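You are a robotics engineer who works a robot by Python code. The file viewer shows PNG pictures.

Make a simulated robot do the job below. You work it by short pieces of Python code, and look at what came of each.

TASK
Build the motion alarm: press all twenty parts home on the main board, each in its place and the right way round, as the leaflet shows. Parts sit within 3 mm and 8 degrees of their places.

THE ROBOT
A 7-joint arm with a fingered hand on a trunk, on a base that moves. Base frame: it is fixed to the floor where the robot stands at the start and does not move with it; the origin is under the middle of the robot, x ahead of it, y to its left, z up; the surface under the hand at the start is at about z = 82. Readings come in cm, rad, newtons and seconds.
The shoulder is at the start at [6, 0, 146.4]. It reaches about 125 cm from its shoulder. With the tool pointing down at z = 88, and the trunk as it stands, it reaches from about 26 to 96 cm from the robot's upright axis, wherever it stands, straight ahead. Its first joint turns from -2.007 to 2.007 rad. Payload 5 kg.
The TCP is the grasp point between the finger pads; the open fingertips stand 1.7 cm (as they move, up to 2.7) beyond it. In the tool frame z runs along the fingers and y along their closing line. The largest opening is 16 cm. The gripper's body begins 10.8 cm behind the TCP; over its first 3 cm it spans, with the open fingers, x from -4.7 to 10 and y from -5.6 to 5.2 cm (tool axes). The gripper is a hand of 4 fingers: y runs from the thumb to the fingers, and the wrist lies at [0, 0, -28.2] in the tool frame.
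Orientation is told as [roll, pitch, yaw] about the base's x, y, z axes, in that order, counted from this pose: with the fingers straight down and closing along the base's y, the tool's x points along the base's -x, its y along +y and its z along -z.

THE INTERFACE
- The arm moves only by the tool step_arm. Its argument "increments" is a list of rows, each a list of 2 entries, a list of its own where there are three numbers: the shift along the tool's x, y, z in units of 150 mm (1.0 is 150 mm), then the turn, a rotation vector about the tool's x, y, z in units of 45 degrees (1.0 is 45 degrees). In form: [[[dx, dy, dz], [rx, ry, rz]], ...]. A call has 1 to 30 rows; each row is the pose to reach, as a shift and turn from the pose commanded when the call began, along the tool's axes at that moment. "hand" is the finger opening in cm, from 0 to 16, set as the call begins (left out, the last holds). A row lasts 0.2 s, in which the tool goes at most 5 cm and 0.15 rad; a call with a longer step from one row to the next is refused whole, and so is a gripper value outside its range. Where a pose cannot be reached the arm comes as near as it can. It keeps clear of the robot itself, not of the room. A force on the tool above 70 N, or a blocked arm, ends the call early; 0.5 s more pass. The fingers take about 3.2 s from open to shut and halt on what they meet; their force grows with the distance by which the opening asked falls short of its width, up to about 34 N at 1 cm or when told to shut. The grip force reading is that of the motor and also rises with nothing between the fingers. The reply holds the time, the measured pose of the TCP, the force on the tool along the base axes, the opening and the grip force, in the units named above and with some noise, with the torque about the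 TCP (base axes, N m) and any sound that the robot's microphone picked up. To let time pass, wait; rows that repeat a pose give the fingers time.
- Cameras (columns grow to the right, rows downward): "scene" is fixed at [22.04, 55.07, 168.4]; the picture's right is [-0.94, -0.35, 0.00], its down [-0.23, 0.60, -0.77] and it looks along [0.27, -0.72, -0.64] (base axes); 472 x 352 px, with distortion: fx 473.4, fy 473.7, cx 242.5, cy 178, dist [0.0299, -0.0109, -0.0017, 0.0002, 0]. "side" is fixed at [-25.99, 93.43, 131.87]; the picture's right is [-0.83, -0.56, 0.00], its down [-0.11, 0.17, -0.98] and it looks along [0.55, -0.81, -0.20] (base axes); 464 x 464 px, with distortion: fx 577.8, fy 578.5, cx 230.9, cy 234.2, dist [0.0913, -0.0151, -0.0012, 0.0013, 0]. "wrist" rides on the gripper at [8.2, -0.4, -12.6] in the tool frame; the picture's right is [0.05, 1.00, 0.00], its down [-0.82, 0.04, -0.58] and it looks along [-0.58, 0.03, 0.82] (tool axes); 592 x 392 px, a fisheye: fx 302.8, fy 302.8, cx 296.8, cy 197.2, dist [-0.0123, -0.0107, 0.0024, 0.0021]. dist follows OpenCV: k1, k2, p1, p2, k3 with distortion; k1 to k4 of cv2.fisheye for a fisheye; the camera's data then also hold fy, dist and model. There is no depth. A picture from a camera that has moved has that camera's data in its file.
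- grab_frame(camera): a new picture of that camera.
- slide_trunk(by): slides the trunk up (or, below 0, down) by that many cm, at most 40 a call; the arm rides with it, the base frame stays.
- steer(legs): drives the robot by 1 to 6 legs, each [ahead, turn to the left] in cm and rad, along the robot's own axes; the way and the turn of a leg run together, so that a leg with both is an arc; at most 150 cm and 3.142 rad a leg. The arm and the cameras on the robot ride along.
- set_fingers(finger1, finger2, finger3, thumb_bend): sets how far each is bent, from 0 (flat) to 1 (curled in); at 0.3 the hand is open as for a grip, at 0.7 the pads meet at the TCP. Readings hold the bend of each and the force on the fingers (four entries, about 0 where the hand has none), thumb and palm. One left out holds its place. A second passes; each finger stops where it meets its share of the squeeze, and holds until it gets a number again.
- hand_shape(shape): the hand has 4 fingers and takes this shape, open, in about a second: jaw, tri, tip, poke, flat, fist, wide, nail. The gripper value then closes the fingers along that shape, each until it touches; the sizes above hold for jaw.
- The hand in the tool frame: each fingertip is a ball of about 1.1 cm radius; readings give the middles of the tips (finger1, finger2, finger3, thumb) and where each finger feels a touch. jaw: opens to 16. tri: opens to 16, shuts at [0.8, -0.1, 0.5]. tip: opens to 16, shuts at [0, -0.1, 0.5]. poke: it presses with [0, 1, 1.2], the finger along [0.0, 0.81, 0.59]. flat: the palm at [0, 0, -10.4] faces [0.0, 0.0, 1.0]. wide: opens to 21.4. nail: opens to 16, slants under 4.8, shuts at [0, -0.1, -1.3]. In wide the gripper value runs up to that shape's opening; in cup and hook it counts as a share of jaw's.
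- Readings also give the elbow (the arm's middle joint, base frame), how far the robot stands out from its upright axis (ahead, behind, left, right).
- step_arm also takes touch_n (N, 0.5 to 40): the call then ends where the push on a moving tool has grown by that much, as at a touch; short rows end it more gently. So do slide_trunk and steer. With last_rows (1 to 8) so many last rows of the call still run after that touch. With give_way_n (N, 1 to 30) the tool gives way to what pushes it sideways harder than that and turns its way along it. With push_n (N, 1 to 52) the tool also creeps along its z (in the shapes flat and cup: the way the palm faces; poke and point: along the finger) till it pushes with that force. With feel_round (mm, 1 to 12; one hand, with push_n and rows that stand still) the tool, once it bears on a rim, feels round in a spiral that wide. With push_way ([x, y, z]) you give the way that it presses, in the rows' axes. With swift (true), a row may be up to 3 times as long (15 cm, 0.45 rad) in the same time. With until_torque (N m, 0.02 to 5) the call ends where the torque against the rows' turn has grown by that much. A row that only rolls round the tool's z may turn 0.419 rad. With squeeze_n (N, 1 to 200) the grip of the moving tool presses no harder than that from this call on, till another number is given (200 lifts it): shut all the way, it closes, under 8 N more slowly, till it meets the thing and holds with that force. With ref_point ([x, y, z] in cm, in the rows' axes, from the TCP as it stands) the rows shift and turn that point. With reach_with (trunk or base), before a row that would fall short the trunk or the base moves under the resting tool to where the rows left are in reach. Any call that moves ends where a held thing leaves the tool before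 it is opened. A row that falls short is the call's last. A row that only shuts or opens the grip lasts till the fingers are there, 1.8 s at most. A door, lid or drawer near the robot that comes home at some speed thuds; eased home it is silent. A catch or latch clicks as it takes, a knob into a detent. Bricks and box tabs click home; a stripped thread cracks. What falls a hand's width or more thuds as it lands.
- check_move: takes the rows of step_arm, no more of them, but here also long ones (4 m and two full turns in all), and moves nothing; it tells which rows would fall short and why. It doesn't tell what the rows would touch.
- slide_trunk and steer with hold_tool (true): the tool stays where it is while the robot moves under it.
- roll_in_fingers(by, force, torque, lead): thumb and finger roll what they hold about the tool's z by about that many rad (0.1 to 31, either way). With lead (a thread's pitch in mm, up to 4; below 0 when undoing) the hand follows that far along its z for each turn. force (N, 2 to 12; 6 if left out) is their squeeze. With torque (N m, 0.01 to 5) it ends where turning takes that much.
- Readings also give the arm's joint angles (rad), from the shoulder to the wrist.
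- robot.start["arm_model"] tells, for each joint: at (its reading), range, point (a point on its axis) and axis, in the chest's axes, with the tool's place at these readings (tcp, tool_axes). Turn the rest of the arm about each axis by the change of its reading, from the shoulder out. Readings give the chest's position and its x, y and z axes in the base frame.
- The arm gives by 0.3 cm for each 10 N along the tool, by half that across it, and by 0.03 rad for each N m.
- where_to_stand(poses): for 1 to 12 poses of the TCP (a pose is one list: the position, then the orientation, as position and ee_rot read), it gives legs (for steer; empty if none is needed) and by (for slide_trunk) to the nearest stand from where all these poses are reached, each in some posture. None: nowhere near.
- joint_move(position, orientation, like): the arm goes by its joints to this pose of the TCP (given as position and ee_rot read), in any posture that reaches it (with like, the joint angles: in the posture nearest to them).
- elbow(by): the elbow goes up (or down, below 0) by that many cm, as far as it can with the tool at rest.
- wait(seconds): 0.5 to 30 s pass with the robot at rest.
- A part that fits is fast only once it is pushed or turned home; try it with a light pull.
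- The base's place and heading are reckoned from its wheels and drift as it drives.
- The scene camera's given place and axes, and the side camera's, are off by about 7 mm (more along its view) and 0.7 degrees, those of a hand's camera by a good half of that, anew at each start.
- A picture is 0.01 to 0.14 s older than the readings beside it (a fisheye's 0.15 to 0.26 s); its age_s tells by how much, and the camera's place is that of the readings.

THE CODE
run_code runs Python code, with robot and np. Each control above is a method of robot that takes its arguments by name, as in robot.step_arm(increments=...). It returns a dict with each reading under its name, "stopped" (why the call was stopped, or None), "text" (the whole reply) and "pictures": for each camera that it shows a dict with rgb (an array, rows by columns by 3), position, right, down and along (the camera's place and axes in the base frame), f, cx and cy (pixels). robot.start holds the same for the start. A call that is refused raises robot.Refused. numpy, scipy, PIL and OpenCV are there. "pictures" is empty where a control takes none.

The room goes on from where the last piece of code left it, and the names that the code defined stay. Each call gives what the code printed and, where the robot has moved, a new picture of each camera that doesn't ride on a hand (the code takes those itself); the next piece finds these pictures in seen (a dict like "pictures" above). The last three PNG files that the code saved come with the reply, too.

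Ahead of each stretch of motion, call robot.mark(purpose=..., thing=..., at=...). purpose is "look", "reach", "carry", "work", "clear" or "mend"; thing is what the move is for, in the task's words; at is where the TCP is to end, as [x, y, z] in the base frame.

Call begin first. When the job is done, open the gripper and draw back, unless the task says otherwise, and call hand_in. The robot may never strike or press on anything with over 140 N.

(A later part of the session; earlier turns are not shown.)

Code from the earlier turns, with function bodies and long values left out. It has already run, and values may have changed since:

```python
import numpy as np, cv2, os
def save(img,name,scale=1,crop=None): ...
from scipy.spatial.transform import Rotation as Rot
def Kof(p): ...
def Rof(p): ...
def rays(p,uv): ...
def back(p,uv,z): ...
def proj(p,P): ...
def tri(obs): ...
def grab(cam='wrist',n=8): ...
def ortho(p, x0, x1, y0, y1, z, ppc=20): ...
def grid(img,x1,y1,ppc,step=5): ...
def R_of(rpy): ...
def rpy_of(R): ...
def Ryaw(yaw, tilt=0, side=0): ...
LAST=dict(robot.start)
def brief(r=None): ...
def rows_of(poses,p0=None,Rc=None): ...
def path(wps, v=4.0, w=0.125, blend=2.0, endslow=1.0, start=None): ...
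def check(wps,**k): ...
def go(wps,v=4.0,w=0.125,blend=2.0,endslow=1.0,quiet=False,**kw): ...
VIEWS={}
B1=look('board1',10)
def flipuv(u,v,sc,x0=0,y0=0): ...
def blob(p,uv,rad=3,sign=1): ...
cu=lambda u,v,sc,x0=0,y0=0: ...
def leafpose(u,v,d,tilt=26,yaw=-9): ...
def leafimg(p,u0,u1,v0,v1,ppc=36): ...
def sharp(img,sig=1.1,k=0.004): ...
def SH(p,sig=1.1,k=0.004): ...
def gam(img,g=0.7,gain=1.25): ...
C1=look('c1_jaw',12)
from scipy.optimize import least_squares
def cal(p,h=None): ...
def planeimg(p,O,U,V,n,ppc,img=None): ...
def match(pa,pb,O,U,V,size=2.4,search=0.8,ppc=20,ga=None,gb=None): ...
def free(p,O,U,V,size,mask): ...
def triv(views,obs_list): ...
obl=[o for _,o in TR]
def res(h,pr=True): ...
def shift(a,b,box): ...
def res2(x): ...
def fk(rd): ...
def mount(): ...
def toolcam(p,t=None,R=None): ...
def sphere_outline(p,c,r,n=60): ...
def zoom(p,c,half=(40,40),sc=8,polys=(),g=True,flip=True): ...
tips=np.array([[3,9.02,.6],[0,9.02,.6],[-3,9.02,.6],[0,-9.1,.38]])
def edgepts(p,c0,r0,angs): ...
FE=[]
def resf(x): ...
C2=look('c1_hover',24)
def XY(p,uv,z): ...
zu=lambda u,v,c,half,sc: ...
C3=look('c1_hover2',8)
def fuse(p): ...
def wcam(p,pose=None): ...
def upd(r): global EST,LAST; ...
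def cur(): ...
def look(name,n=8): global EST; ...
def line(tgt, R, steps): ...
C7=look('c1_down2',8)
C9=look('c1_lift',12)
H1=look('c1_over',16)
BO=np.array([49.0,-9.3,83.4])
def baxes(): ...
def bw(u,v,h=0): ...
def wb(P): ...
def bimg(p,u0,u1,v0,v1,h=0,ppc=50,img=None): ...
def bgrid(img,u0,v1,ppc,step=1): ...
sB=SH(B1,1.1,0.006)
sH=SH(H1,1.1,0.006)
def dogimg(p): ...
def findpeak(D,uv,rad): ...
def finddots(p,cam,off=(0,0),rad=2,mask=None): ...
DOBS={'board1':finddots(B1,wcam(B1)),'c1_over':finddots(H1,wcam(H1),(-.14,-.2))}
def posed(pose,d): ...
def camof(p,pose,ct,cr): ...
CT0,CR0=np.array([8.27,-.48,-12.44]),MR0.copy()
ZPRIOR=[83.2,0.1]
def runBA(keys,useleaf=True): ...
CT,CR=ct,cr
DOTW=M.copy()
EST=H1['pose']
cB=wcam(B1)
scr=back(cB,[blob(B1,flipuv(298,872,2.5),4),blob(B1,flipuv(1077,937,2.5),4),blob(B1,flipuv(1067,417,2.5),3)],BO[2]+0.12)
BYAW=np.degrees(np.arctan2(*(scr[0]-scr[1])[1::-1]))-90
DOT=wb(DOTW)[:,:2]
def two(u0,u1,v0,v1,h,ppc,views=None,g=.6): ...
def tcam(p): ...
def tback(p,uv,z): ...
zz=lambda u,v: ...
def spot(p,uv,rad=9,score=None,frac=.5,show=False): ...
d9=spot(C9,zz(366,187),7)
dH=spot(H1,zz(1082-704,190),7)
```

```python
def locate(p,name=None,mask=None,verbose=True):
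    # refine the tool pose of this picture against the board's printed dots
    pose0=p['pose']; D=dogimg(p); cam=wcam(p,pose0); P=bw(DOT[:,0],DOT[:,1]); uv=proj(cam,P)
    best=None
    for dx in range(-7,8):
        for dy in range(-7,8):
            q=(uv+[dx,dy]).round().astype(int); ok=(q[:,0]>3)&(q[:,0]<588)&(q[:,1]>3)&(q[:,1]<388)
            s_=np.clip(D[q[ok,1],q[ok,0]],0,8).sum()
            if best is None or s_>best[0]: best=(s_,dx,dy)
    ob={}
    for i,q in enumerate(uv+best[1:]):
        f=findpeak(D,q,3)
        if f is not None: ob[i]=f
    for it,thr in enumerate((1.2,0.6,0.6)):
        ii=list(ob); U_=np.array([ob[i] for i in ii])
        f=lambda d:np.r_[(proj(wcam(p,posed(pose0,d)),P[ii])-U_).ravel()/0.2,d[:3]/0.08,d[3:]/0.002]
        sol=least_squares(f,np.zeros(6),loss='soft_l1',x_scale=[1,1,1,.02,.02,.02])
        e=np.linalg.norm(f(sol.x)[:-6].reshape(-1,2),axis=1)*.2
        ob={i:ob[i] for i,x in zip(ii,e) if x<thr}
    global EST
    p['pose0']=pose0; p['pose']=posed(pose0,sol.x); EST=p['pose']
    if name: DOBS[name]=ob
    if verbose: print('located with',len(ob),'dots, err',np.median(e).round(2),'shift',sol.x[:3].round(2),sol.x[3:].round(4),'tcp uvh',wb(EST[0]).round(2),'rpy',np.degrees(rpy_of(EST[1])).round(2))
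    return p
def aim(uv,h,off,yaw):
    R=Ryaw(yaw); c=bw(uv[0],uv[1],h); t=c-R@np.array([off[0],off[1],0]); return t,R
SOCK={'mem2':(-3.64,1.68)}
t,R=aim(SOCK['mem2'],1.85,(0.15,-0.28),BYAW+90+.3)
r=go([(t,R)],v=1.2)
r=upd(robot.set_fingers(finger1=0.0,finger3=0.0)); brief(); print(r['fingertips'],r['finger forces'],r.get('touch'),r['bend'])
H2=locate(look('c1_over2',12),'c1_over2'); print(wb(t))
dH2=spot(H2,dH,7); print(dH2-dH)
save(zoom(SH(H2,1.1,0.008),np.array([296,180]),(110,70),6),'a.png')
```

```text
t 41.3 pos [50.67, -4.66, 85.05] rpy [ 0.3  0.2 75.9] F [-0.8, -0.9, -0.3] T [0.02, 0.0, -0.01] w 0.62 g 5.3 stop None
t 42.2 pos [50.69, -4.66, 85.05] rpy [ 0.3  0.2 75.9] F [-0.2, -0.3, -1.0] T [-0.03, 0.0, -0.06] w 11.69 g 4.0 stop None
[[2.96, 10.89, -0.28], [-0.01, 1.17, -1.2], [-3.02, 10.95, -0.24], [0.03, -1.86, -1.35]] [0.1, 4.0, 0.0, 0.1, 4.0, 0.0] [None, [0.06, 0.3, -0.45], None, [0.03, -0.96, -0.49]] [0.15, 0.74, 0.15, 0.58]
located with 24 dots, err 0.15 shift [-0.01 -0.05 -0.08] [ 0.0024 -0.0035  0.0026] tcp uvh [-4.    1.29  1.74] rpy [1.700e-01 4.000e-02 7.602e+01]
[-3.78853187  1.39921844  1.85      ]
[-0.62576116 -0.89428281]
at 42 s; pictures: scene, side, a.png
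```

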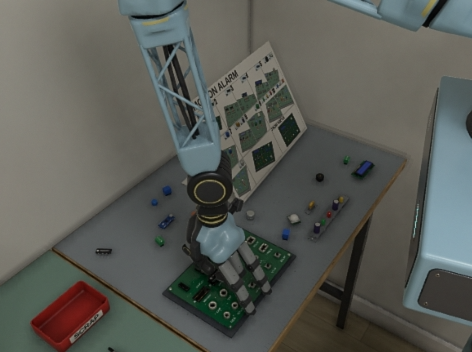

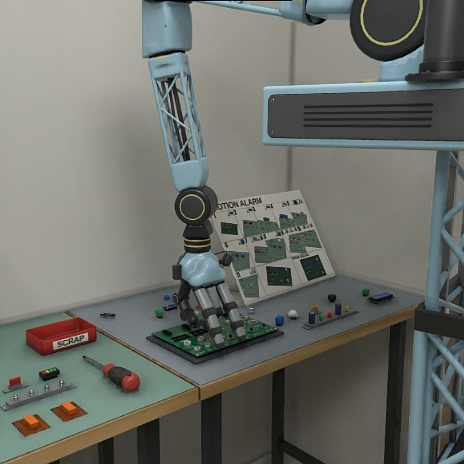

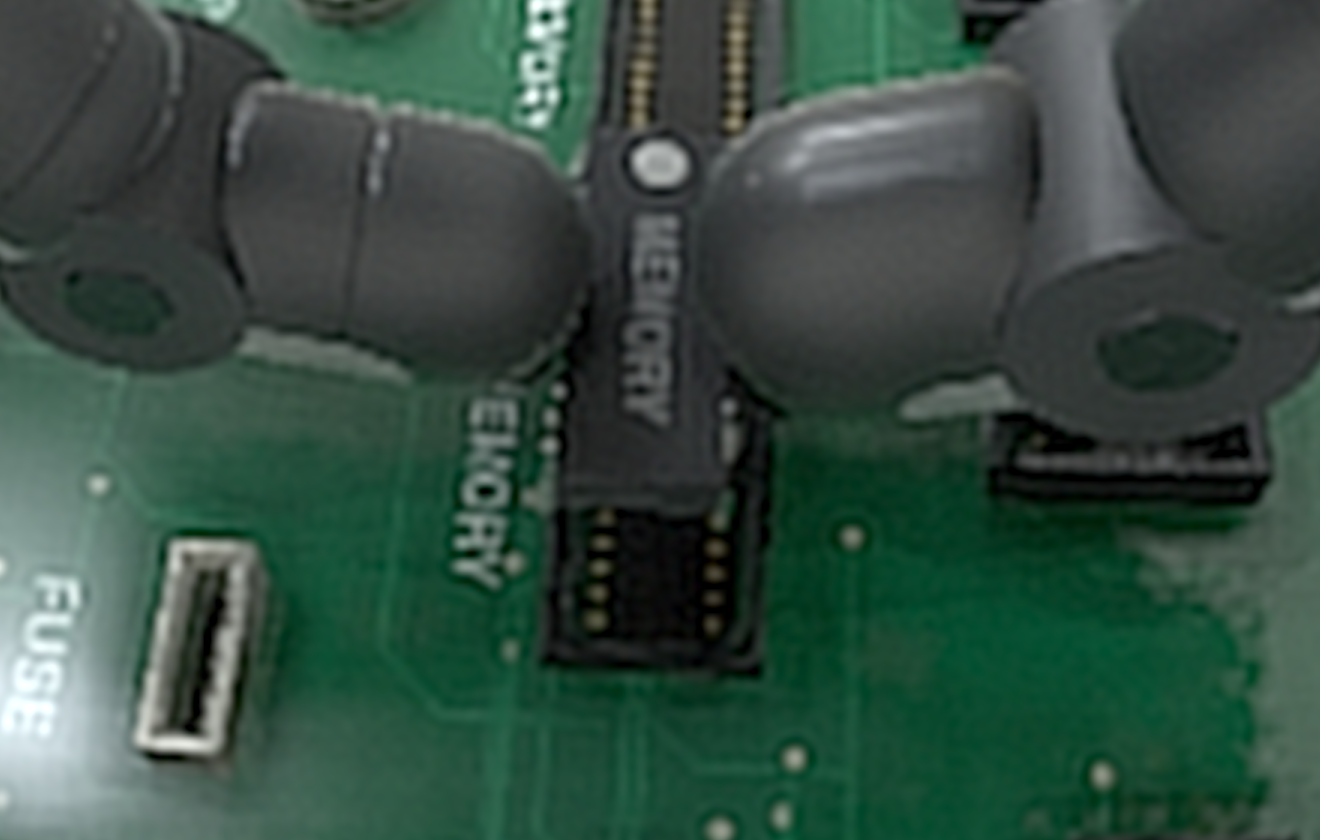

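```python
MOVES=[]
def fine(t,R,n=4,**kw):
    p0,Rc=cur(); rv=Rot.from_matrix(R@Rc.T).as_rotvec(); f=np.arange(1,n+1)/n; f=1-(1-f)**1.6
    rows=rows_of([(p0+(t-p0)*x,Rot.from_rotvec(rv*x).as_matrix()@Rc) for x in f])
    j0=LAST['joint angles']; r=upd(robot.step_arm(increments=rows,**kw)); MOVES.append((p0,Rc,t,R,j0,r['joint angles'])); brief(); return r
t,R=aim(SOCK['mem2'],0.8,(0.13,-0.31),BYAW+90+.3)
r=fine(t,R,4)
print(r['fingertips'],r['finger forces'],r.get('touch'))
H3=locate(look('c1_over3',12),'c1_over3'); print(wb(t))
dH3=spot(H3,dH2,7); print(dH3-dH2)
def rect(u,v,a,b,h): return bw(u+np.array([-a,a,a,-a,-a])/2,v+np.array([-b,-b,b,b,-b])/2,h)
save(zoom(SH(H3,1.1,0.008),np.array([296,185]),(65,50),10,[(proj(wcam(H3),rect(*SOCK['mem2'],3.45,1.4,.38)),1)]),'a.png')
```

```text
t 43.4 pos [50.6, -4.84, 84.11] rpy [ 0.2  0.2 75.9] F [-0.1, 0.3, 0.4] T [-0.01, -0.01, 0.01] w 11.83 g 4.0 stop None
[[3.06, 11.1, -0.32], [-0.01, 1.17, -1.2], [-3.1, 11.01, -0.34], [0.03, -1.86, -1.35]] [0.0, 4.0, 0.0, 0.0, 4.1, 0.0] [None, [0.04, 0.38, -0.51], None, [0.04, -1.04, -0.49]]
located with 25 dots, err 0.13 shift [0.1  0.1  0.05] [ 0.0028 -0.0036  0.0028] tcp uvh [-3.88  1.35  0.94] rpy [1.200e-01 2.000e-02 7.602e+01]
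[-3.76837507  1.36932357  0.8       ]
[0.02034648 0.0093111 ]
at 43 s; pictures: scene, side, a.png
```

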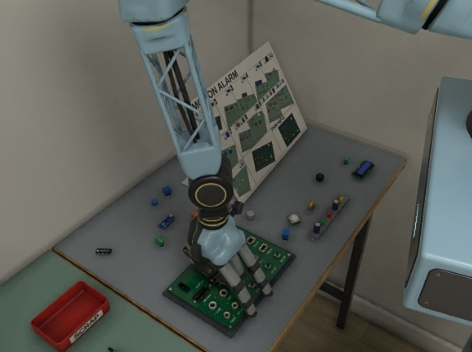

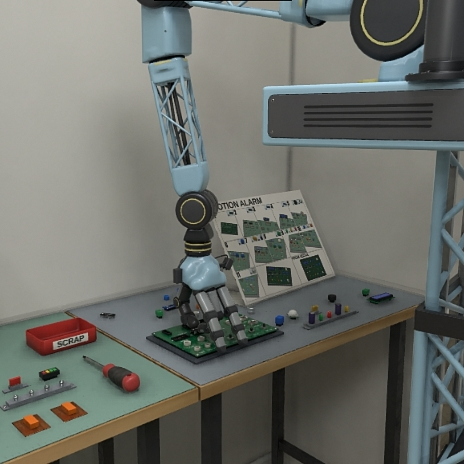

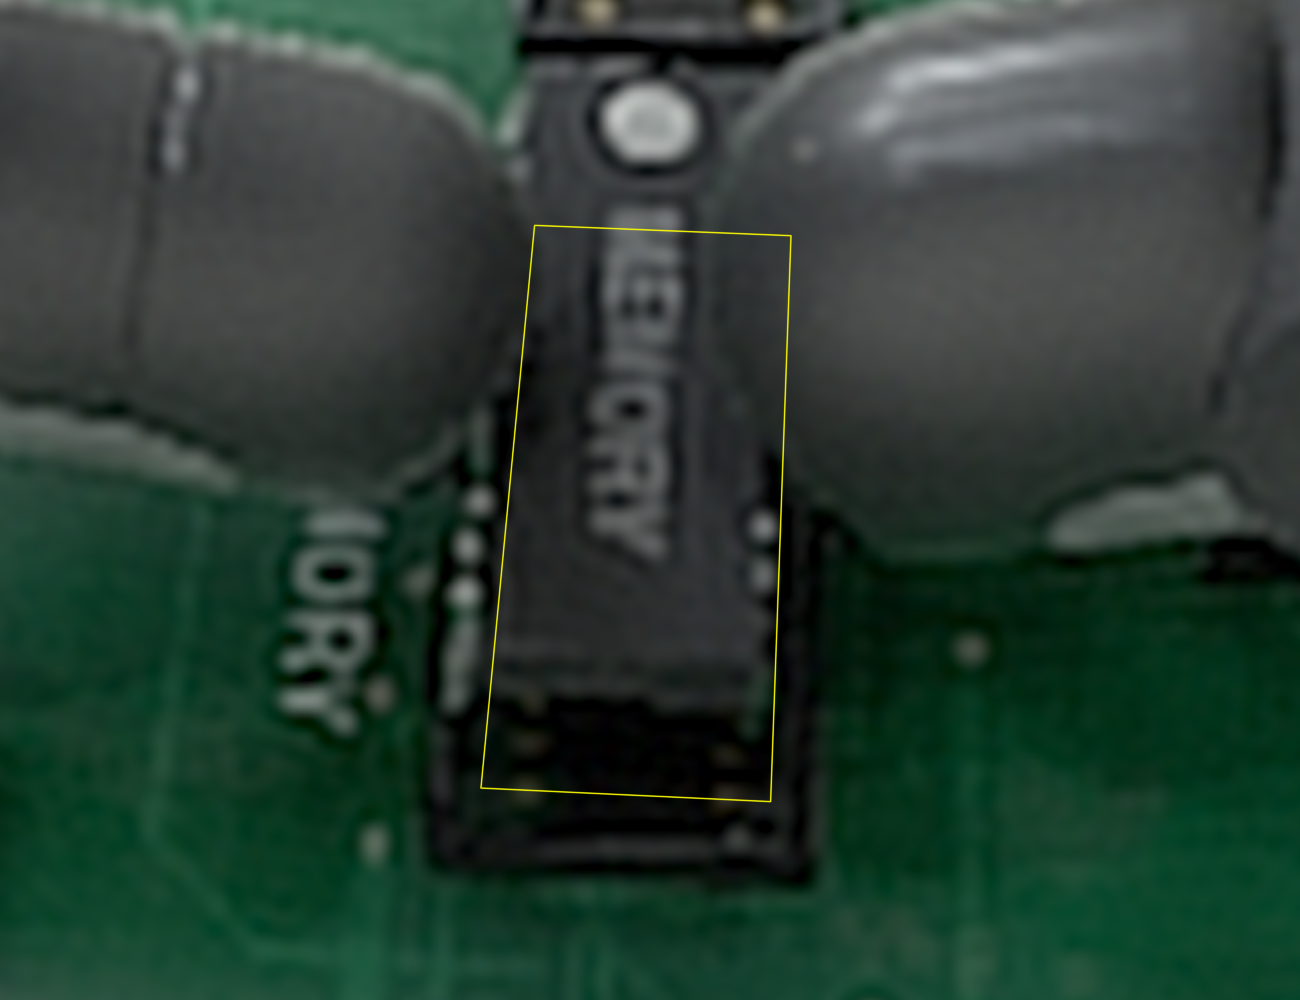

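```python
def down(t,R,h0,h1,step=0.1,touch=1.5,first=2,**kw):
    # go to the line of t by height h0 (world z), then straight down to h1 with a touch stop
    p0,Rc=cur(); rv=Rot.from_matrix(R@Rc.T).as_rotvec(); ps=[]
    for i in range(first):
        x=1-(1-(i+1)/first)**1.5; ps.append((p0+(np.r_[t[:2],h0]-p0)*x,Rot.from_rotvec(rv*x).as_matrix()@Rc))
    for z in np.arange(h0-step,h1-1e-6,-step): ps.append((np.r_[t[:2],z],R))
    j0=LAST['joint angles']; r=upd(robot.step_arm(increments=rows_of(ps[:30]),touch_n=touch,**kw)); MOVES.append((p0,Rc,t,R,j0,r['joint angles']))
    brief(); print(r['finger forces'],r.get('touch'),[l for l in r['text'].split('\n') if ':' not in l[:26] or l.startswith(('stop','sound','hear'))]); return r
print(tback(H3,dH3,-0.66))
t,R=aim(SOCK['mem2'],0.8,(0.13,-0.29),BYAW+90+.3)
robot.mark(purpose='carry',thing='memory chip',at=[t[0],t[1],83.6])
r=down(t,R,BO[2]+0.78,BO[2]-0.1)
H4=locate(look('c1_in',12),'c1_in'); print(wb(t))
dH4=spot(H4,dH3,7); print(dH4-dH3)
save(zoom(SH(H4,1.1,0.008),np.array([296,185]),(65,50),10,[(proj(wcam(H4),rect(*SOCK['mem2'],3.45,1.4,.38)),1)]),'a.png')
```

```text
[[-1.22789044 -0.28065469 -0.66      ]]
t 44.9 pos [50.62, -5.03, 84.0] rpy [-0.2 -0.1 75.9] F [0.2, 0.3, -0.4] T [-0.01, -0.03, -0.01] w 11.83 g 4.8 stop stopped in row 5: the force on the tool changed by as much as was asked; the commanded pose now lies on the row's line, as far along as the tool got
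[0.0, 4.7, 0.0, 0.0, 5.2, 0.0] [None, [0.04, 0.43, -0.42], None, [0.16, -1.08, -0.35]] ["joints allow a turn about the tool's z of: [6.283, -1.745]", 'trunk travel left (down, up): [-81.9, 17.1]', "stopped in row 5: the force on the tool changed by as much as was asked; the commanded pose now lies on the row's line, as far along as the tool got"]
located with 26 dots, err 0.16 shift [ 0.04  0.04 -0.08] [ 0.0011 -0.0039  0.0025] tcp uvh [-3.7   1.35  0.7 ] rpy [-0.32 -0.24 76.02]
[-3.76847979  1.3893233   0.8       ]
[0.11490369 0.78113872]
at 45 s; pictures: scene, side, a.png
```

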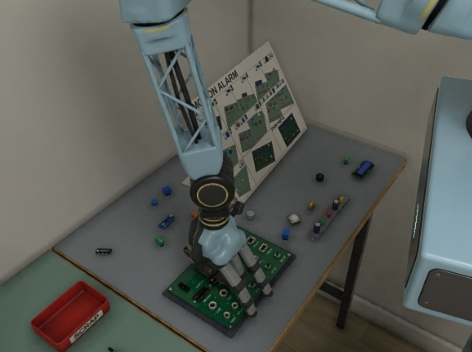

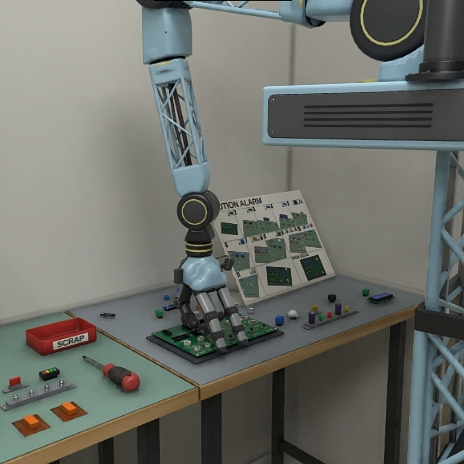

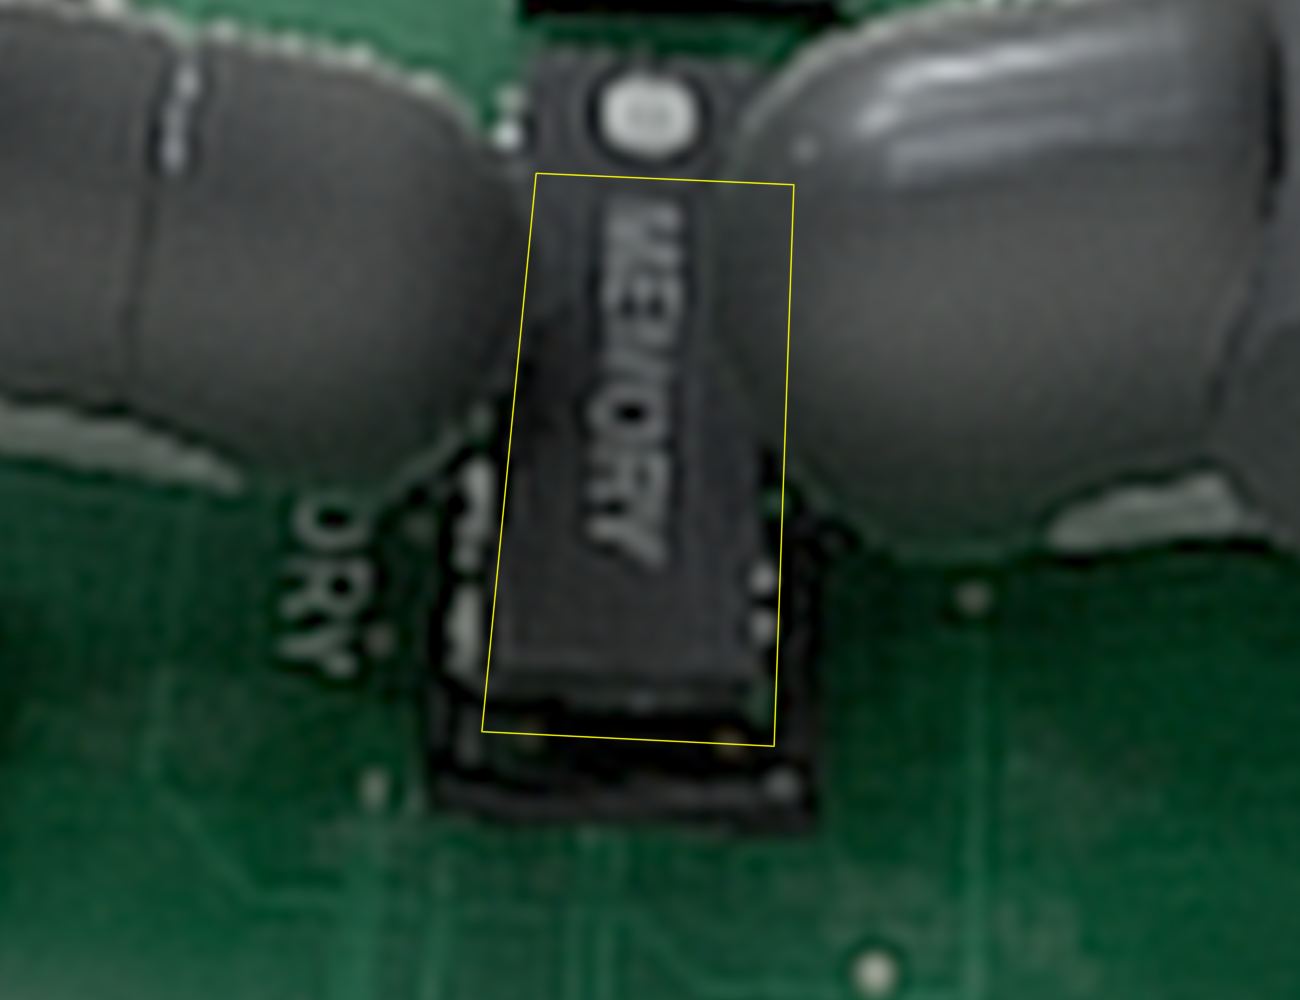

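```python
p0,Rc=cur(); U_,V_=baxes()
t=p0+0.12*U_+0.04*V_
r=down(t,Rc,p0[2]+0.02,BO[2]-0.05,step=0.08,touch=2.0)
H5=locate(look('c1_in2',12),'c1_in2'); print(wb(t))
dH5=spot(H5,dH4,7); print(dH5-dH4)
save(zoom(SH(H5,1.1,0.008),np.array([296,185]),(65,50),10,[(proj(wcam(H5),rect(*SOCK['mem2'],3.45,1.4,.38)),1)]),'a.png')
```

```text
t 46.6 pos [50.71, -5.22, 83.84] rpy [-0.2 -0.1 75.9] F [-0.7, -0.7, 1.2] T [0.0, 0.0, -0.01] w 12.0 g 4.3 stop stopped in row 6: the force on the tool changed by as much as was asked; the commanded pose now lies on the row's line, as far along as the tool got
[0.0, 4.3, 0.1, 0.0, 5.0, 0.0] [None, [-0.06, 0.44, -0.57], None, [-0.01, -1.02, -0.45]] ["joints allow a turn about the tool's z of: [6.283, -1.745]", 'trunk travel left (down, up): [-81.9, 17.1]', "stopped in row 6: the force on the tool changed by as much as was asked; the commanded pose now lies on the row's line, as far along as the tool got"]
located with 29 dots, err 0.14 shift [ 0.02  0.07 -0.06] [ 0.0023 -0.0029  0.0022] tcp uvh [-3.58  1.43  0.53] rpy [-0.29 -0.26 76.03]
[-3.58395444  1.38656019  0.69887157]
[0.40244144 0.35654084]
at 47 s; pictures: scene, side, a.png
```

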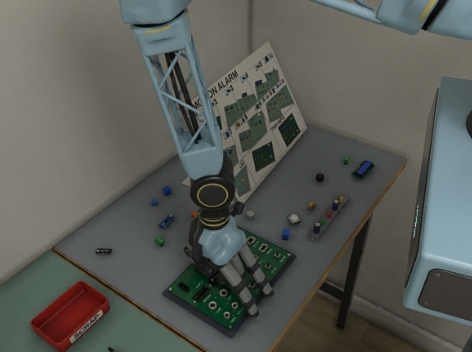

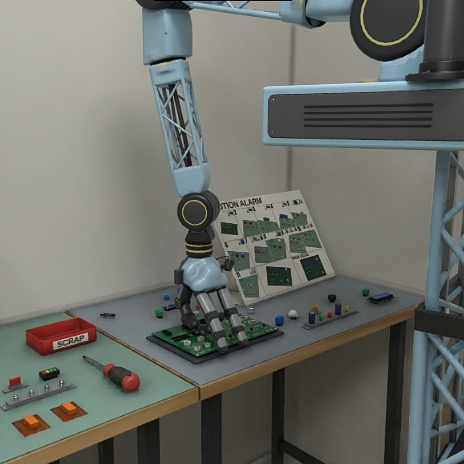

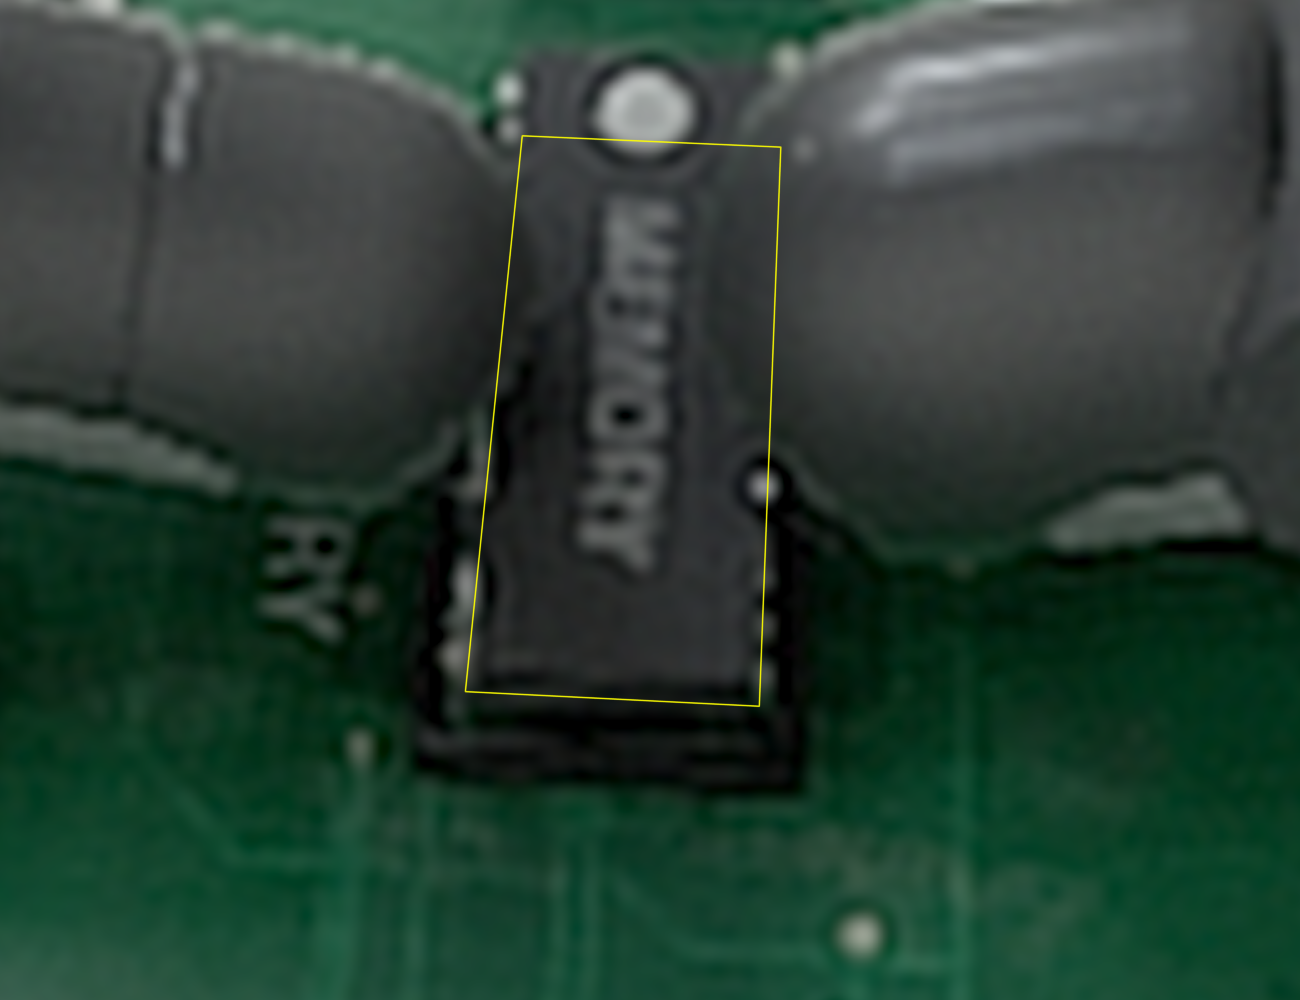

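```python
p0,Rc=cur()
robot.mark(purpose='work',thing='memory chip',at=[p0[0],p0[1],84.1])
r=upd(robot.step_arm(increments=rows_of([(p0+[0,0,z],Rc) for z in(0,0.05,0.4,0.9,1.3,1.4)]),hand=1.9)); print(r['text'])
H6=locate(look('c1_rel',16),'c1_rel')
save(zoom(SH(H6,1.1,0.006),np.array([296,175]),(65,50),10,[(proj(wcam(H6),rect(*SOCK['mem2'],3.5,1.25,.95)),1)]),'a.png')
```

```text
clock: 49.0
position: [50.6, -5.16, 85.33]
ee_rot: [-0.003, -0.002, 1.325]
ft_force: [0.0, 0.0, -0.3]
ft_torque: [-0.01, 0.01, 0.0]
gripper_width: 2.01
grasp_force: 0.1
shape: nail
bend: [0.01, 0.71, 0.01, 0.56]
finger forces: [0.1, 0.0, 0.1, 0.0, 0.1, 0.0]
fingertips: [[3.08, 12.54, -1.5], [0.01, 2.01, -1.06], [-2.96, 12.49, -1.48], [-0.03, -2.2, -1.4]]
joint angles: [0.016, 1.222, -0.096, 2.093, -0.483, -0.197, -2.47]
elbow: [54.42, -1.32, 159.44]
joints allow a turn about the tool's z of: [6.283, -1.745]
trunk travel left (down, up): [-81.9, 17.1]
robot x, y, heading: [0.03, -0.16, 0.001]
stands out: [62.5, 31.0, 35.0, 35.0]
chest position: [-0.09, -0.0, 146.34]
chest axes: [[1.0, 0.0, -0.0002], [0.0, 1.0, -0.0001], [0.0002, 0.0001, 1.0]]
located with 28 dots, err 0.11 shift [ 0.01  0.09 -0.15] [ 0.0018 -0.0045  0.0019] tcp uvh [-3.57  1.36  1.89] rpy [-0.33 -0.23 76.02]
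at 49 s; pictures: scene, side, a.png
```

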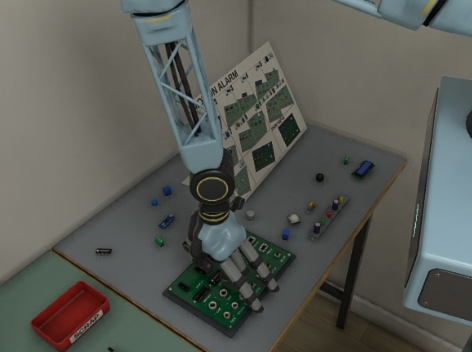

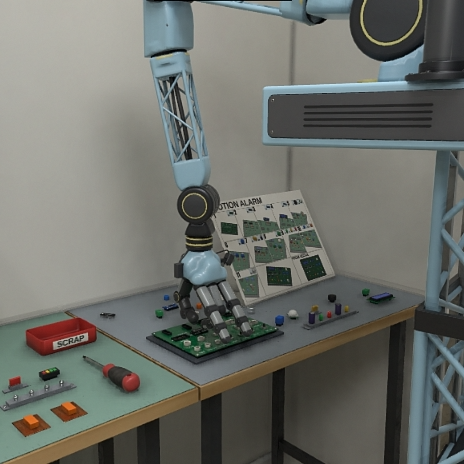

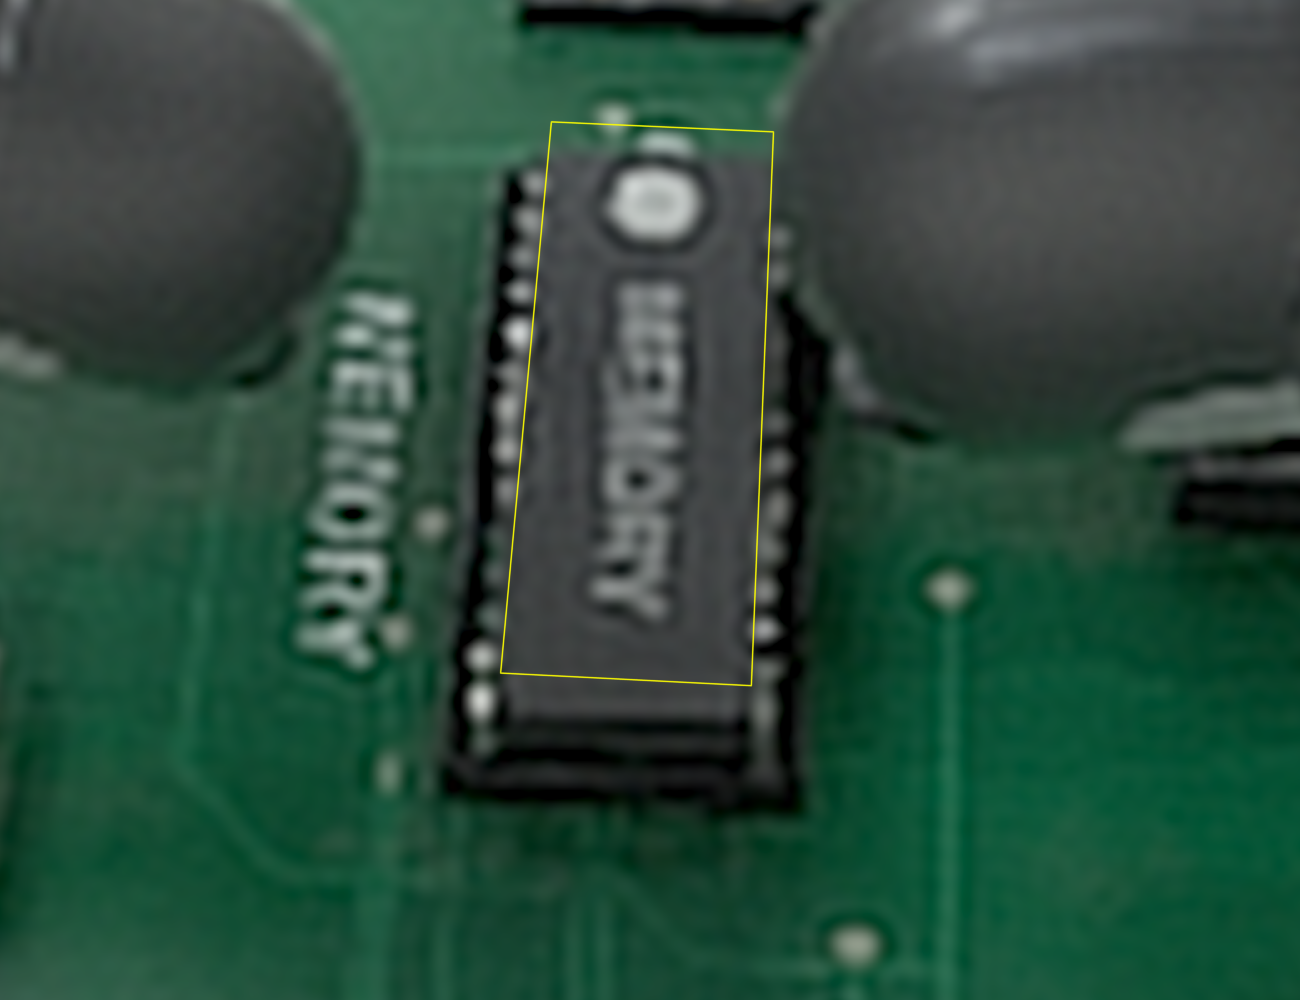

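```python
t,R=aim((-3.62,1.68),1.55,(0,-0.1),BYAW+90)
r=fine(t,R,3,hand=0.5); print(r['fingertips'],r['bend'])
if min(r['fingertips'][0][1],r['fingertips'][2][1])>11.2:
    H7=locate(look('c1_prepress',8),'c1_prepress')
    r=down(t,R,BO[2]+1.4,BO[2]+0.3,step=0.12,touch=3.0,first=1)
    H8=locate(look('c1_touch',8),'c1_touch')
    save(zoom(SH(H8,1.1,0.01),np.array([296,185]),(65,50),10,[(proj(wcam(H8),rect(*SOCK['mem2'],3.5,1.25,.85)),1)]),'a.png')
```

```text
t 50.1 pos [50.95, -5.24, 84.88] rpy [ 0.3  0.3 75.4] F [-0.3, 1.4, -0.4] T [0.01, 0.02, -0.01] w 0.68 g 5.2 stop None
[[3.04, 12.36, -1.29], [0.03, 1.23, -1.12], [-3.04, 12.29, -1.31], [0.05, -1.71, -1.4]] [0.04, 0.74, 0.02, 0.59]
located with 27 dots, err 0.12 shift [ 0.06  0.08 -0.07] [ 0.002  -0.0028  0.0025] tcp uvh [-3.64  1.72  1.57] rpy [ 0.15  0.09 75.56]
t 52.3 pos [50.73, -5.1, 84.3] rpy [ 0.2  0.3 75.4] F [0.7, 0.4, 2.2] T [0.0, -0.02, 0.05] w 0.52 g 0.0 stop stopped in row 9: the force on the tool changed by as much as was asked; the commanded pose now lies on the row's line, as far along as the tool got
[0.1, 0.0, 0.0, 0.0, 1.9, 0.1] [None, None, None, [-0.33, -0.56, -0.16]] ["joints allow a turn about the tool's z of: [6.283, -1.745]", 'trunk travel left (down, up): [-81.9, 17.1]', 'heard: snap', "stopped in row 9: the force on the tool changed by as much as was asked; the commanded pose now lies on the row's line, as far along as the tool got"]
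located with 27 dots, err 0.14 shift [ 0.09 -0.   -0.13] [ 0.0027 -0.0024  0.0023] tcp uvh [-3.62  1.57  0.86] rpy [1.100e-01 6.000e-02 7.552e+01]
at 52 s; pictures: scene, side, a.png
```

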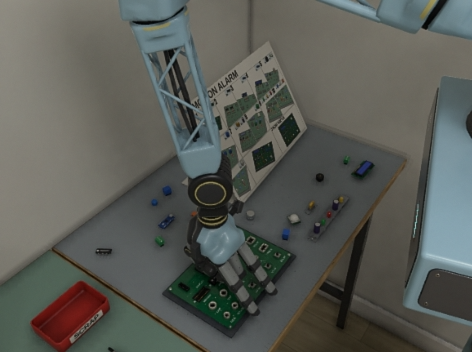

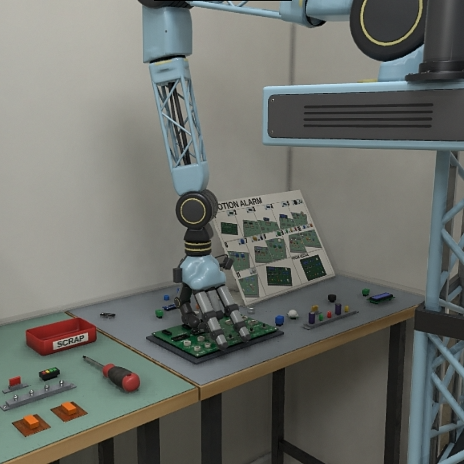

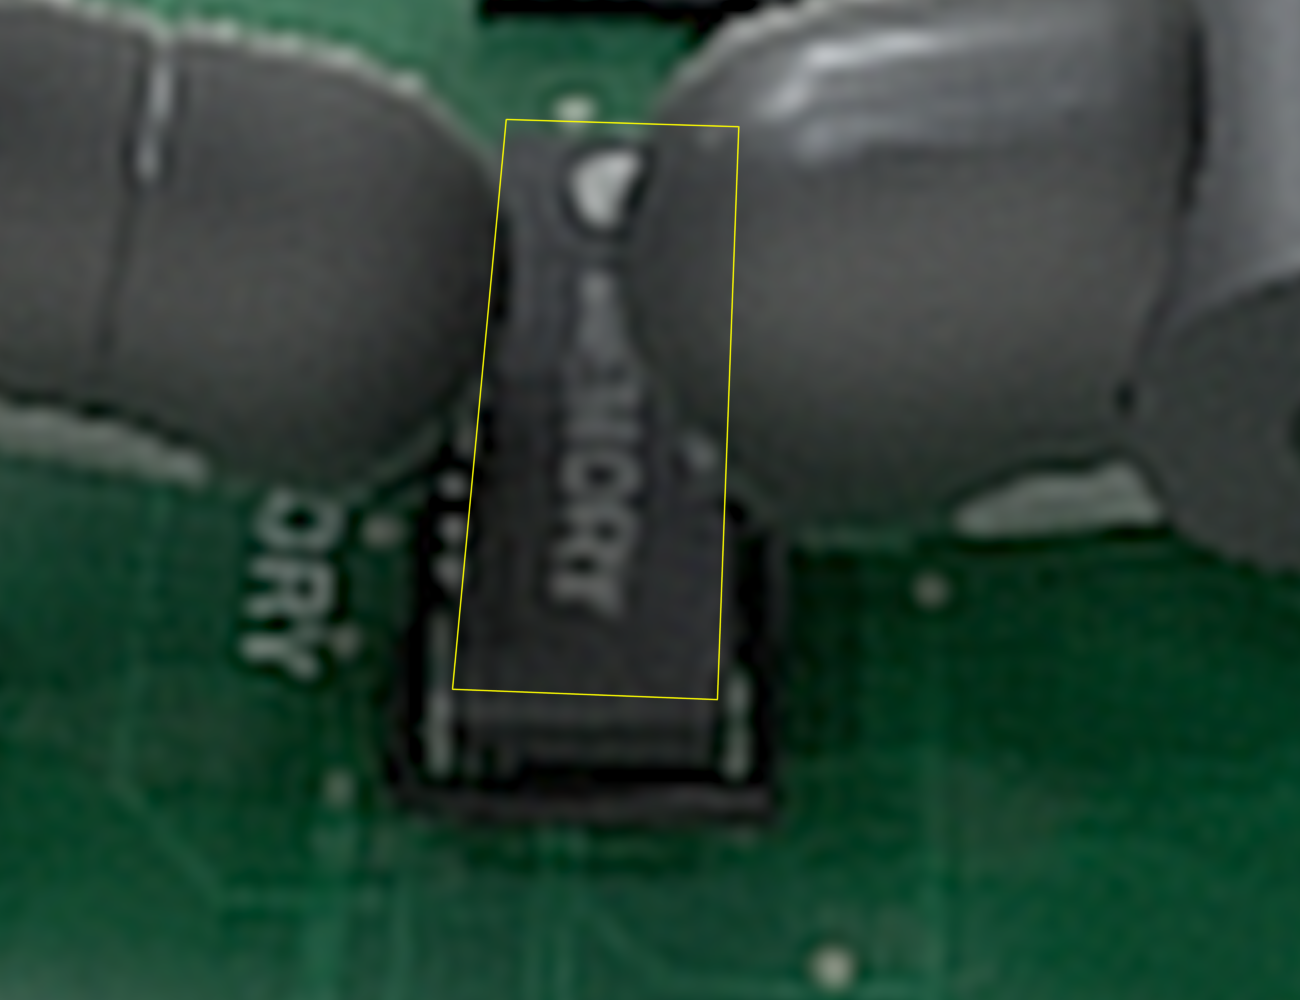

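```python
FOBS=[(c,E,int(i==3)) for i,(c,E) in enumerate(zip(tips,FE))]
ims=[]
for p,ft,af,at in ((C3,[[0.02,2.41,0.61],[0.03,-2.69,0.41]],np.arange(-50,75,10),np.arange(100,215,10)),(C2,[[0.03,2.42,-1.24],[0.05,-2.95,-1.45]],np.arange(-70,25,10),np.arange(150,250,10)),(C7,[[-0.03,2.27,-1.22],[-0.02,-2.6,-1.38]],np.arange(-70,10,10),np.arange(170,245,10))):
    pl=[]
    for k,(c,a,r_) in enumerate(zip(np.array(ft),(af,at),(1.02,1.22))):
        q=tcam(p); c0=proj(q,c)[0]; r0=303*r_/np.linalg.norm(c-CT); E=edgepts(p,c0,r0,a); FOBS.append((c,E,k)); pl+=[(E,1),sphere_outline(q,c,r_)]
    ims.append(zoom(p,np.array([298,195]),(85,35),7,pl))
save(np.vstack(ims),'a.png')
RPRIOR=[1.05,1.2,0.15]
def runBA(keys,useleaf=True,fw=0.1):
    allk=list(keys)+(['leafA','leafB','c1_jaw'] if useleaf else [])
    P0={k:fuse(VIEWS[k]) for k in allk}
    def unpack(x):
        ct=CT0+x[:3]; cr=Rot.from_rotvec(x[3:6]).as_matrix()@CR0
        return ct,cr,{k:camof(VIEWS[k],posed(P0[k],x[9+6*i:15+6*i]),ct,cr) for i,k in enumerate(allk)}
    def pts(x,cams):
        S_=np.zeros((len(DOT),3));W_=np.zeros(len(DOT));per={}
        for k in keys:
            ii=list(DOBS[k]);X=back(cams[k],[DOBS[k][i] for i in ii],x[8]);per[k]=(ii,X);S_[ii]+=X;W_[ii]+=1
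        M=S_/np.maximum(W_,1)[:,None];return M,W_,per
    def f(x):
        ct,cr,cams=unpack(x);o=[]
        M,W_,per=pts(x,cams)
        for k,(ii,X) in per.items(): o.append((X-M[ii])[:,:2].ravel()/0.008*17/np.linalg.norm(X-cams[k]['position'],axis=1).repeat(2))
        if useleaf:
            _,e=triv({k:cams[k] for k in allk[-3:]},obl);o.append(np.concatenate([v.ravel() for v in e.values()])/0.15)
        q=camof(C1,(np.zeros(3),np.eye(3)),ct,cr)
        for c,E,k in FOBS:
            d=rays(q,E);v=c-q['position'];o.append((np.linalg.norm(v-(d@v)[:,None]*d,axis=1)-x[6+k])/fw)
        d=x[9:].reshape(-1,6)
        return np.r_[np.concatenate(o),x[:3]/0.3,x[3:6]/0.005,(x[6:8]-RPRIOR[:2])/RPRIOR[2],(x[8]-ZPRIOR[0])/ZPRIOR[1],(d[:,:3]/0.05).ravel(),(d[:,3:]/0.0015).ravel()]
    x0=np.r_[np.zeros(6),1.02,1.22,83.3,np.zeros(6*len(allk))]
    sol=least_squares(f,x0,loss='soft_l1',f_scale=3,x_scale=[1,1,1,.02,.02,.02,1,1,1]+[1,1,1,.02,.02,.02]*len(allk),max_nfev=30)
    ct,cr,cams=unpack(sol.x);M,W_,per=pts(sol.x,cams)
    sd=np.sqrt(np.diag(np.linalg.inv(sol.jac.T@sol.jac)))
    print('ct',ct.round(3),'rot',sol.x[3:6].round(4),'radii',sol.x[6:8].round(2),'z',sol.x[8].round(3),'sd',sd[:9].round(3))
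    for i,k in enumerate(allk): print(k,sol.x[9+6*i:15+6*i].round(3),(np.median(np.linalg.norm(per[k][1]-M[per[k][0]],axis=1)).round(3),len(per[k][0])) if k in per else '')
    return ct,cr,cams,M,W_,per,sol.x[8],{k:posed(P0[k],sol.x[9+6*i:15+6*i]) for i,k in enumerate(allk)}
ZPRIOR=[83.4,1.0]
out=runBA(['board1','c1_over','c1_over2','c1_over3','c1_in','c1_rel','c1_prepress','c1_touch'])
print('scale',np.std(out[3][:,:2],0)/np.std(DOTW[:,:2],0))
```

```text
ct [  8.652  -0.778 -12.7  ] rot [ 0.0003 -0.0007 -0.0027] radii [0.98 1.14] z 83.858 sd [0.033 0.037 0.043 0.001 0.001 0.002 0.021 0.027 0.107]
board1 [-0.075  0.038 -0.086  0.002  0.002 -0.   ] (np.float64(0.007), 39)
c1_over [-0.007 -0.087  0.07   0.     0.003 -0.004] (np.float64(0.006), 30)
c1_over2 [-0.043 -0.094 -0.008  0.001 -0.     0.001] (np.float64(0.005), 24)
c1_over3 [ 0.064  0.057  0.141  0.001 -0.001  0.001] (np.float64(0.003), 25)
c1_in [ 0.01   0.002  0.014 -0.001 -0.001  0.001] (np.float64(0.004), 26)
c1_rel [-0.021  0.056 -0.083  0.    -0.002  0.   ] (np.float64(0.005), 28)
c1_prepress [ 0.016  0.051  0.007  0.    -0.001  0.001] (np.float64(0.004), 27)
c1_touch [ 0.055 -0.038 -0.034  0.001 -0.     0.   ] (np.float64(0.003), 27)
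leafA [-0.004 -0.024  0.035  0.    -0.    -0.001] 
leafB [ 0.069  0.079  0.045  0.     0.    -0.   ] 
c1_jaw [-0.064 -0.048 -0.09  -0.     0.001 -0.   ] 
scale [0.98154168 0.98071516]
at 52 s; pictures: a.png
```

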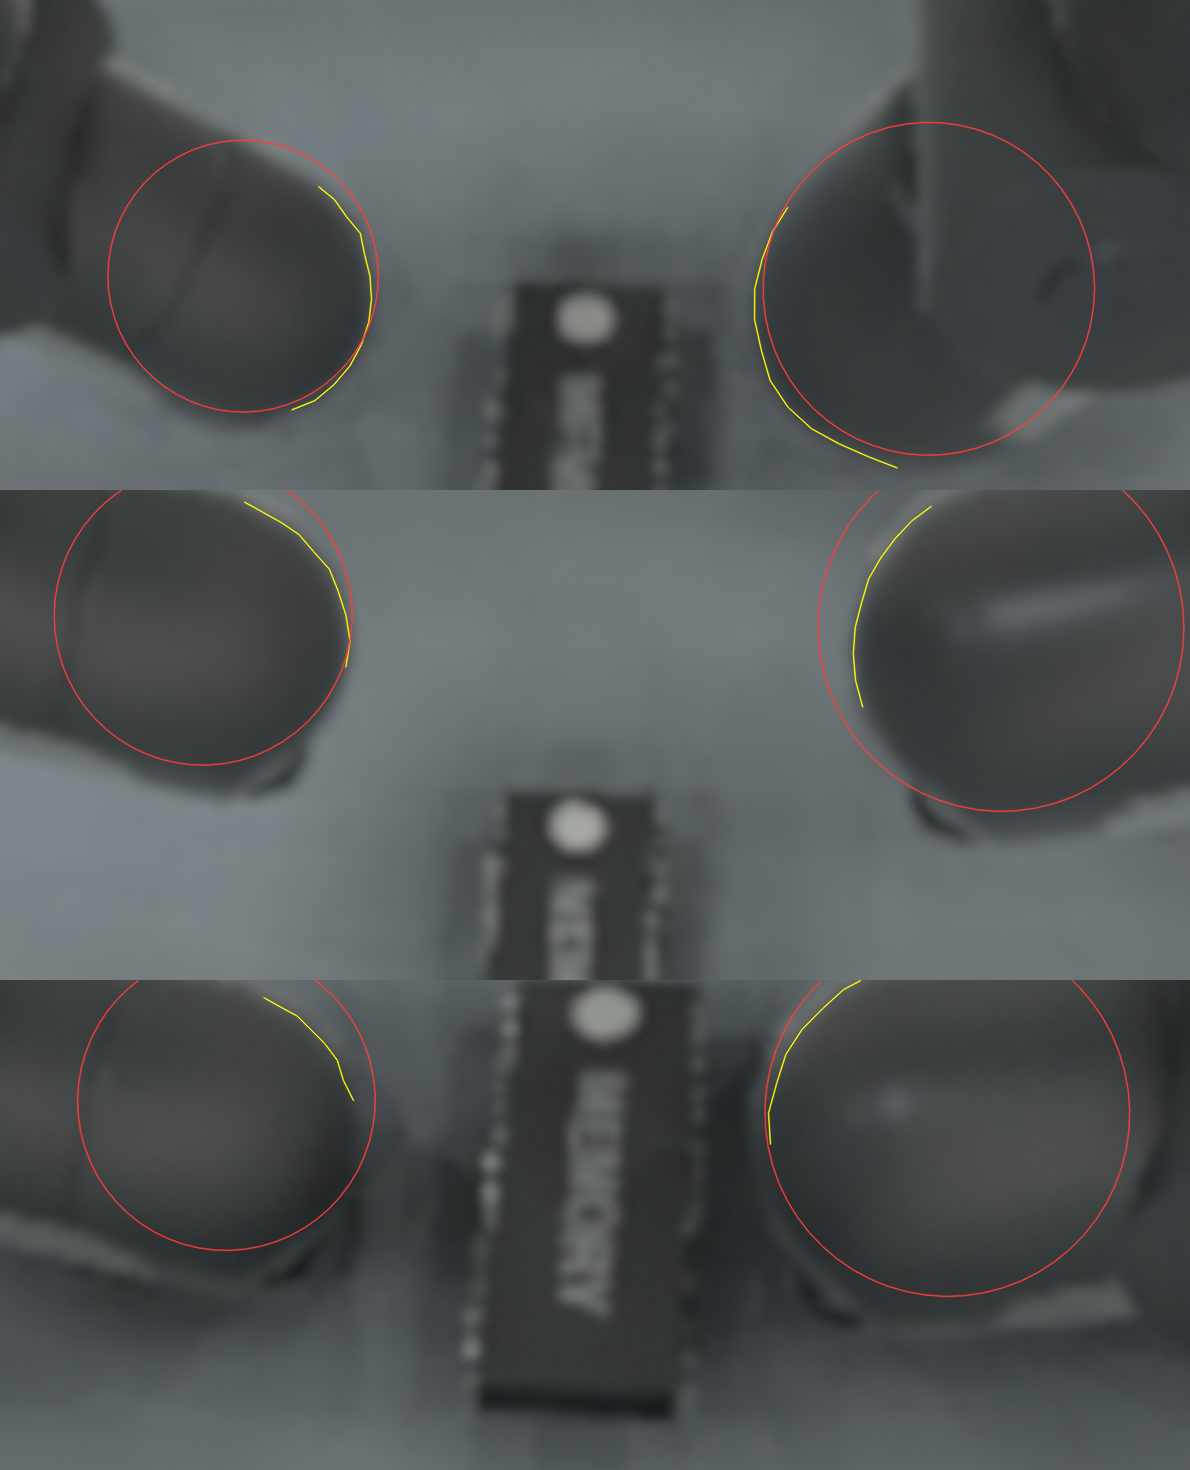

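```python
FOBS=FOBS[:6]+FOBS[8:]
def adopt(out):
    global CT,CR,DOT,BO,BYAW,DOTW,EST
    ct,cr,cams,M,W_,per,zb,poses=out
    ok=W_>0; a=DOT[ok,0]+1j*DOT[ok,1]; b=-M[ok,1]+1j*M[ok,0]
    k=((b-b.mean())*np.conj(a-a.mean())).sum()/(abs(a-a.mean())**2).sum(); o=b.mean()-k*a.mean()
    BYAW=np.degrees(np.angle(k)); BO=np.array([o.imag,-o.real,zb]); CT,CR=ct,cr
    DOT=DOT*abs(k); DOT[ok]=wb(M[ok])[:,:2]
    for n in SOCK: SOCK[n]=tuple(np.array(SOCK[n])*abs(k))
    for n in poses: VIEWS[n]['pose']=poses[n]
    print('scale',abs(k),'BO',BO,'yaw',BYAW)
ZPRIOR=[83.68,0.15]
BAK=['board1','c1_over','c1_over2','c1_over3','c1_in','c1_rel','c1_prepress','c1_touch']
out=runBA(BAK); adopt(out); EST=H8['pose']
sB['pose']=B1['pose']; sH['pose']=H1['pose']
save(bgrid(gam(bimg(wcam(sB),-12,0,-8,8,0,90).clip(0,255),.6,1.2),-12,8,90,.5),'a.png')
save(bgrid(gam(bimg(wcam(sB),0,12,-8,8,0,90).clip(0,255),.6,1.2),0,8,90,.5),'b.png')
```

```text
ct [  8.676  -0.798 -12.692] rot [ 0.0004 -0.0006 -0.0038] radii [0.99 1.18] z 83.776 sd [0.033 0.038 0.046 0.001 0.001 0.002 0.022 0.028 0.087]
board1 [-0.059  0.046 -0.063  0.002  0.002 -0.   ] (np.float64(0.007), 39)
c1_over [-0.006 -0.091  0.078  0.     0.003 -0.004] (np.float64(0.006), 30)
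c1_over2 [-0.045 -0.093 -0.012  0.001 -0.     0.001] (np.float64(0.005), 24)
c1_over3 [ 0.061  0.057  0.133  0.001 -0.001  0.001] (np.float64(0.004), 25)
c1_in [ 0.007  0.001  0.005 -0.001 -0.001  0.001] (np.float64(0.004), 26)
c1_rel [-0.024  0.054 -0.087  0.    -0.002  0.   ] (np.float64(0.005), 28)
c1_prepress [ 0.015  0.049  0.002  0.    -0.001  0.001] (np.float64(0.004), 27)
c1_touch [ 0.053 -0.039 -0.042  0.001 -0.     0.   ] (np.float64(0.003), 27)
leafA [ 0.001 -0.032  0.044 -0.    -0.    -0.001] 
leafB [ 0.064  0.073  0.041  0.     0.    -0.   ] 
c1_jaw [-0.065 -0.035 -0.098 -0.     0.001  0.   ] 
scale 0.9861519405546334 BO [48.40663972 -8.29975427 83.77573468] yaw -14.436108357018549
at 52 s; pictures: a.png, b.png
```

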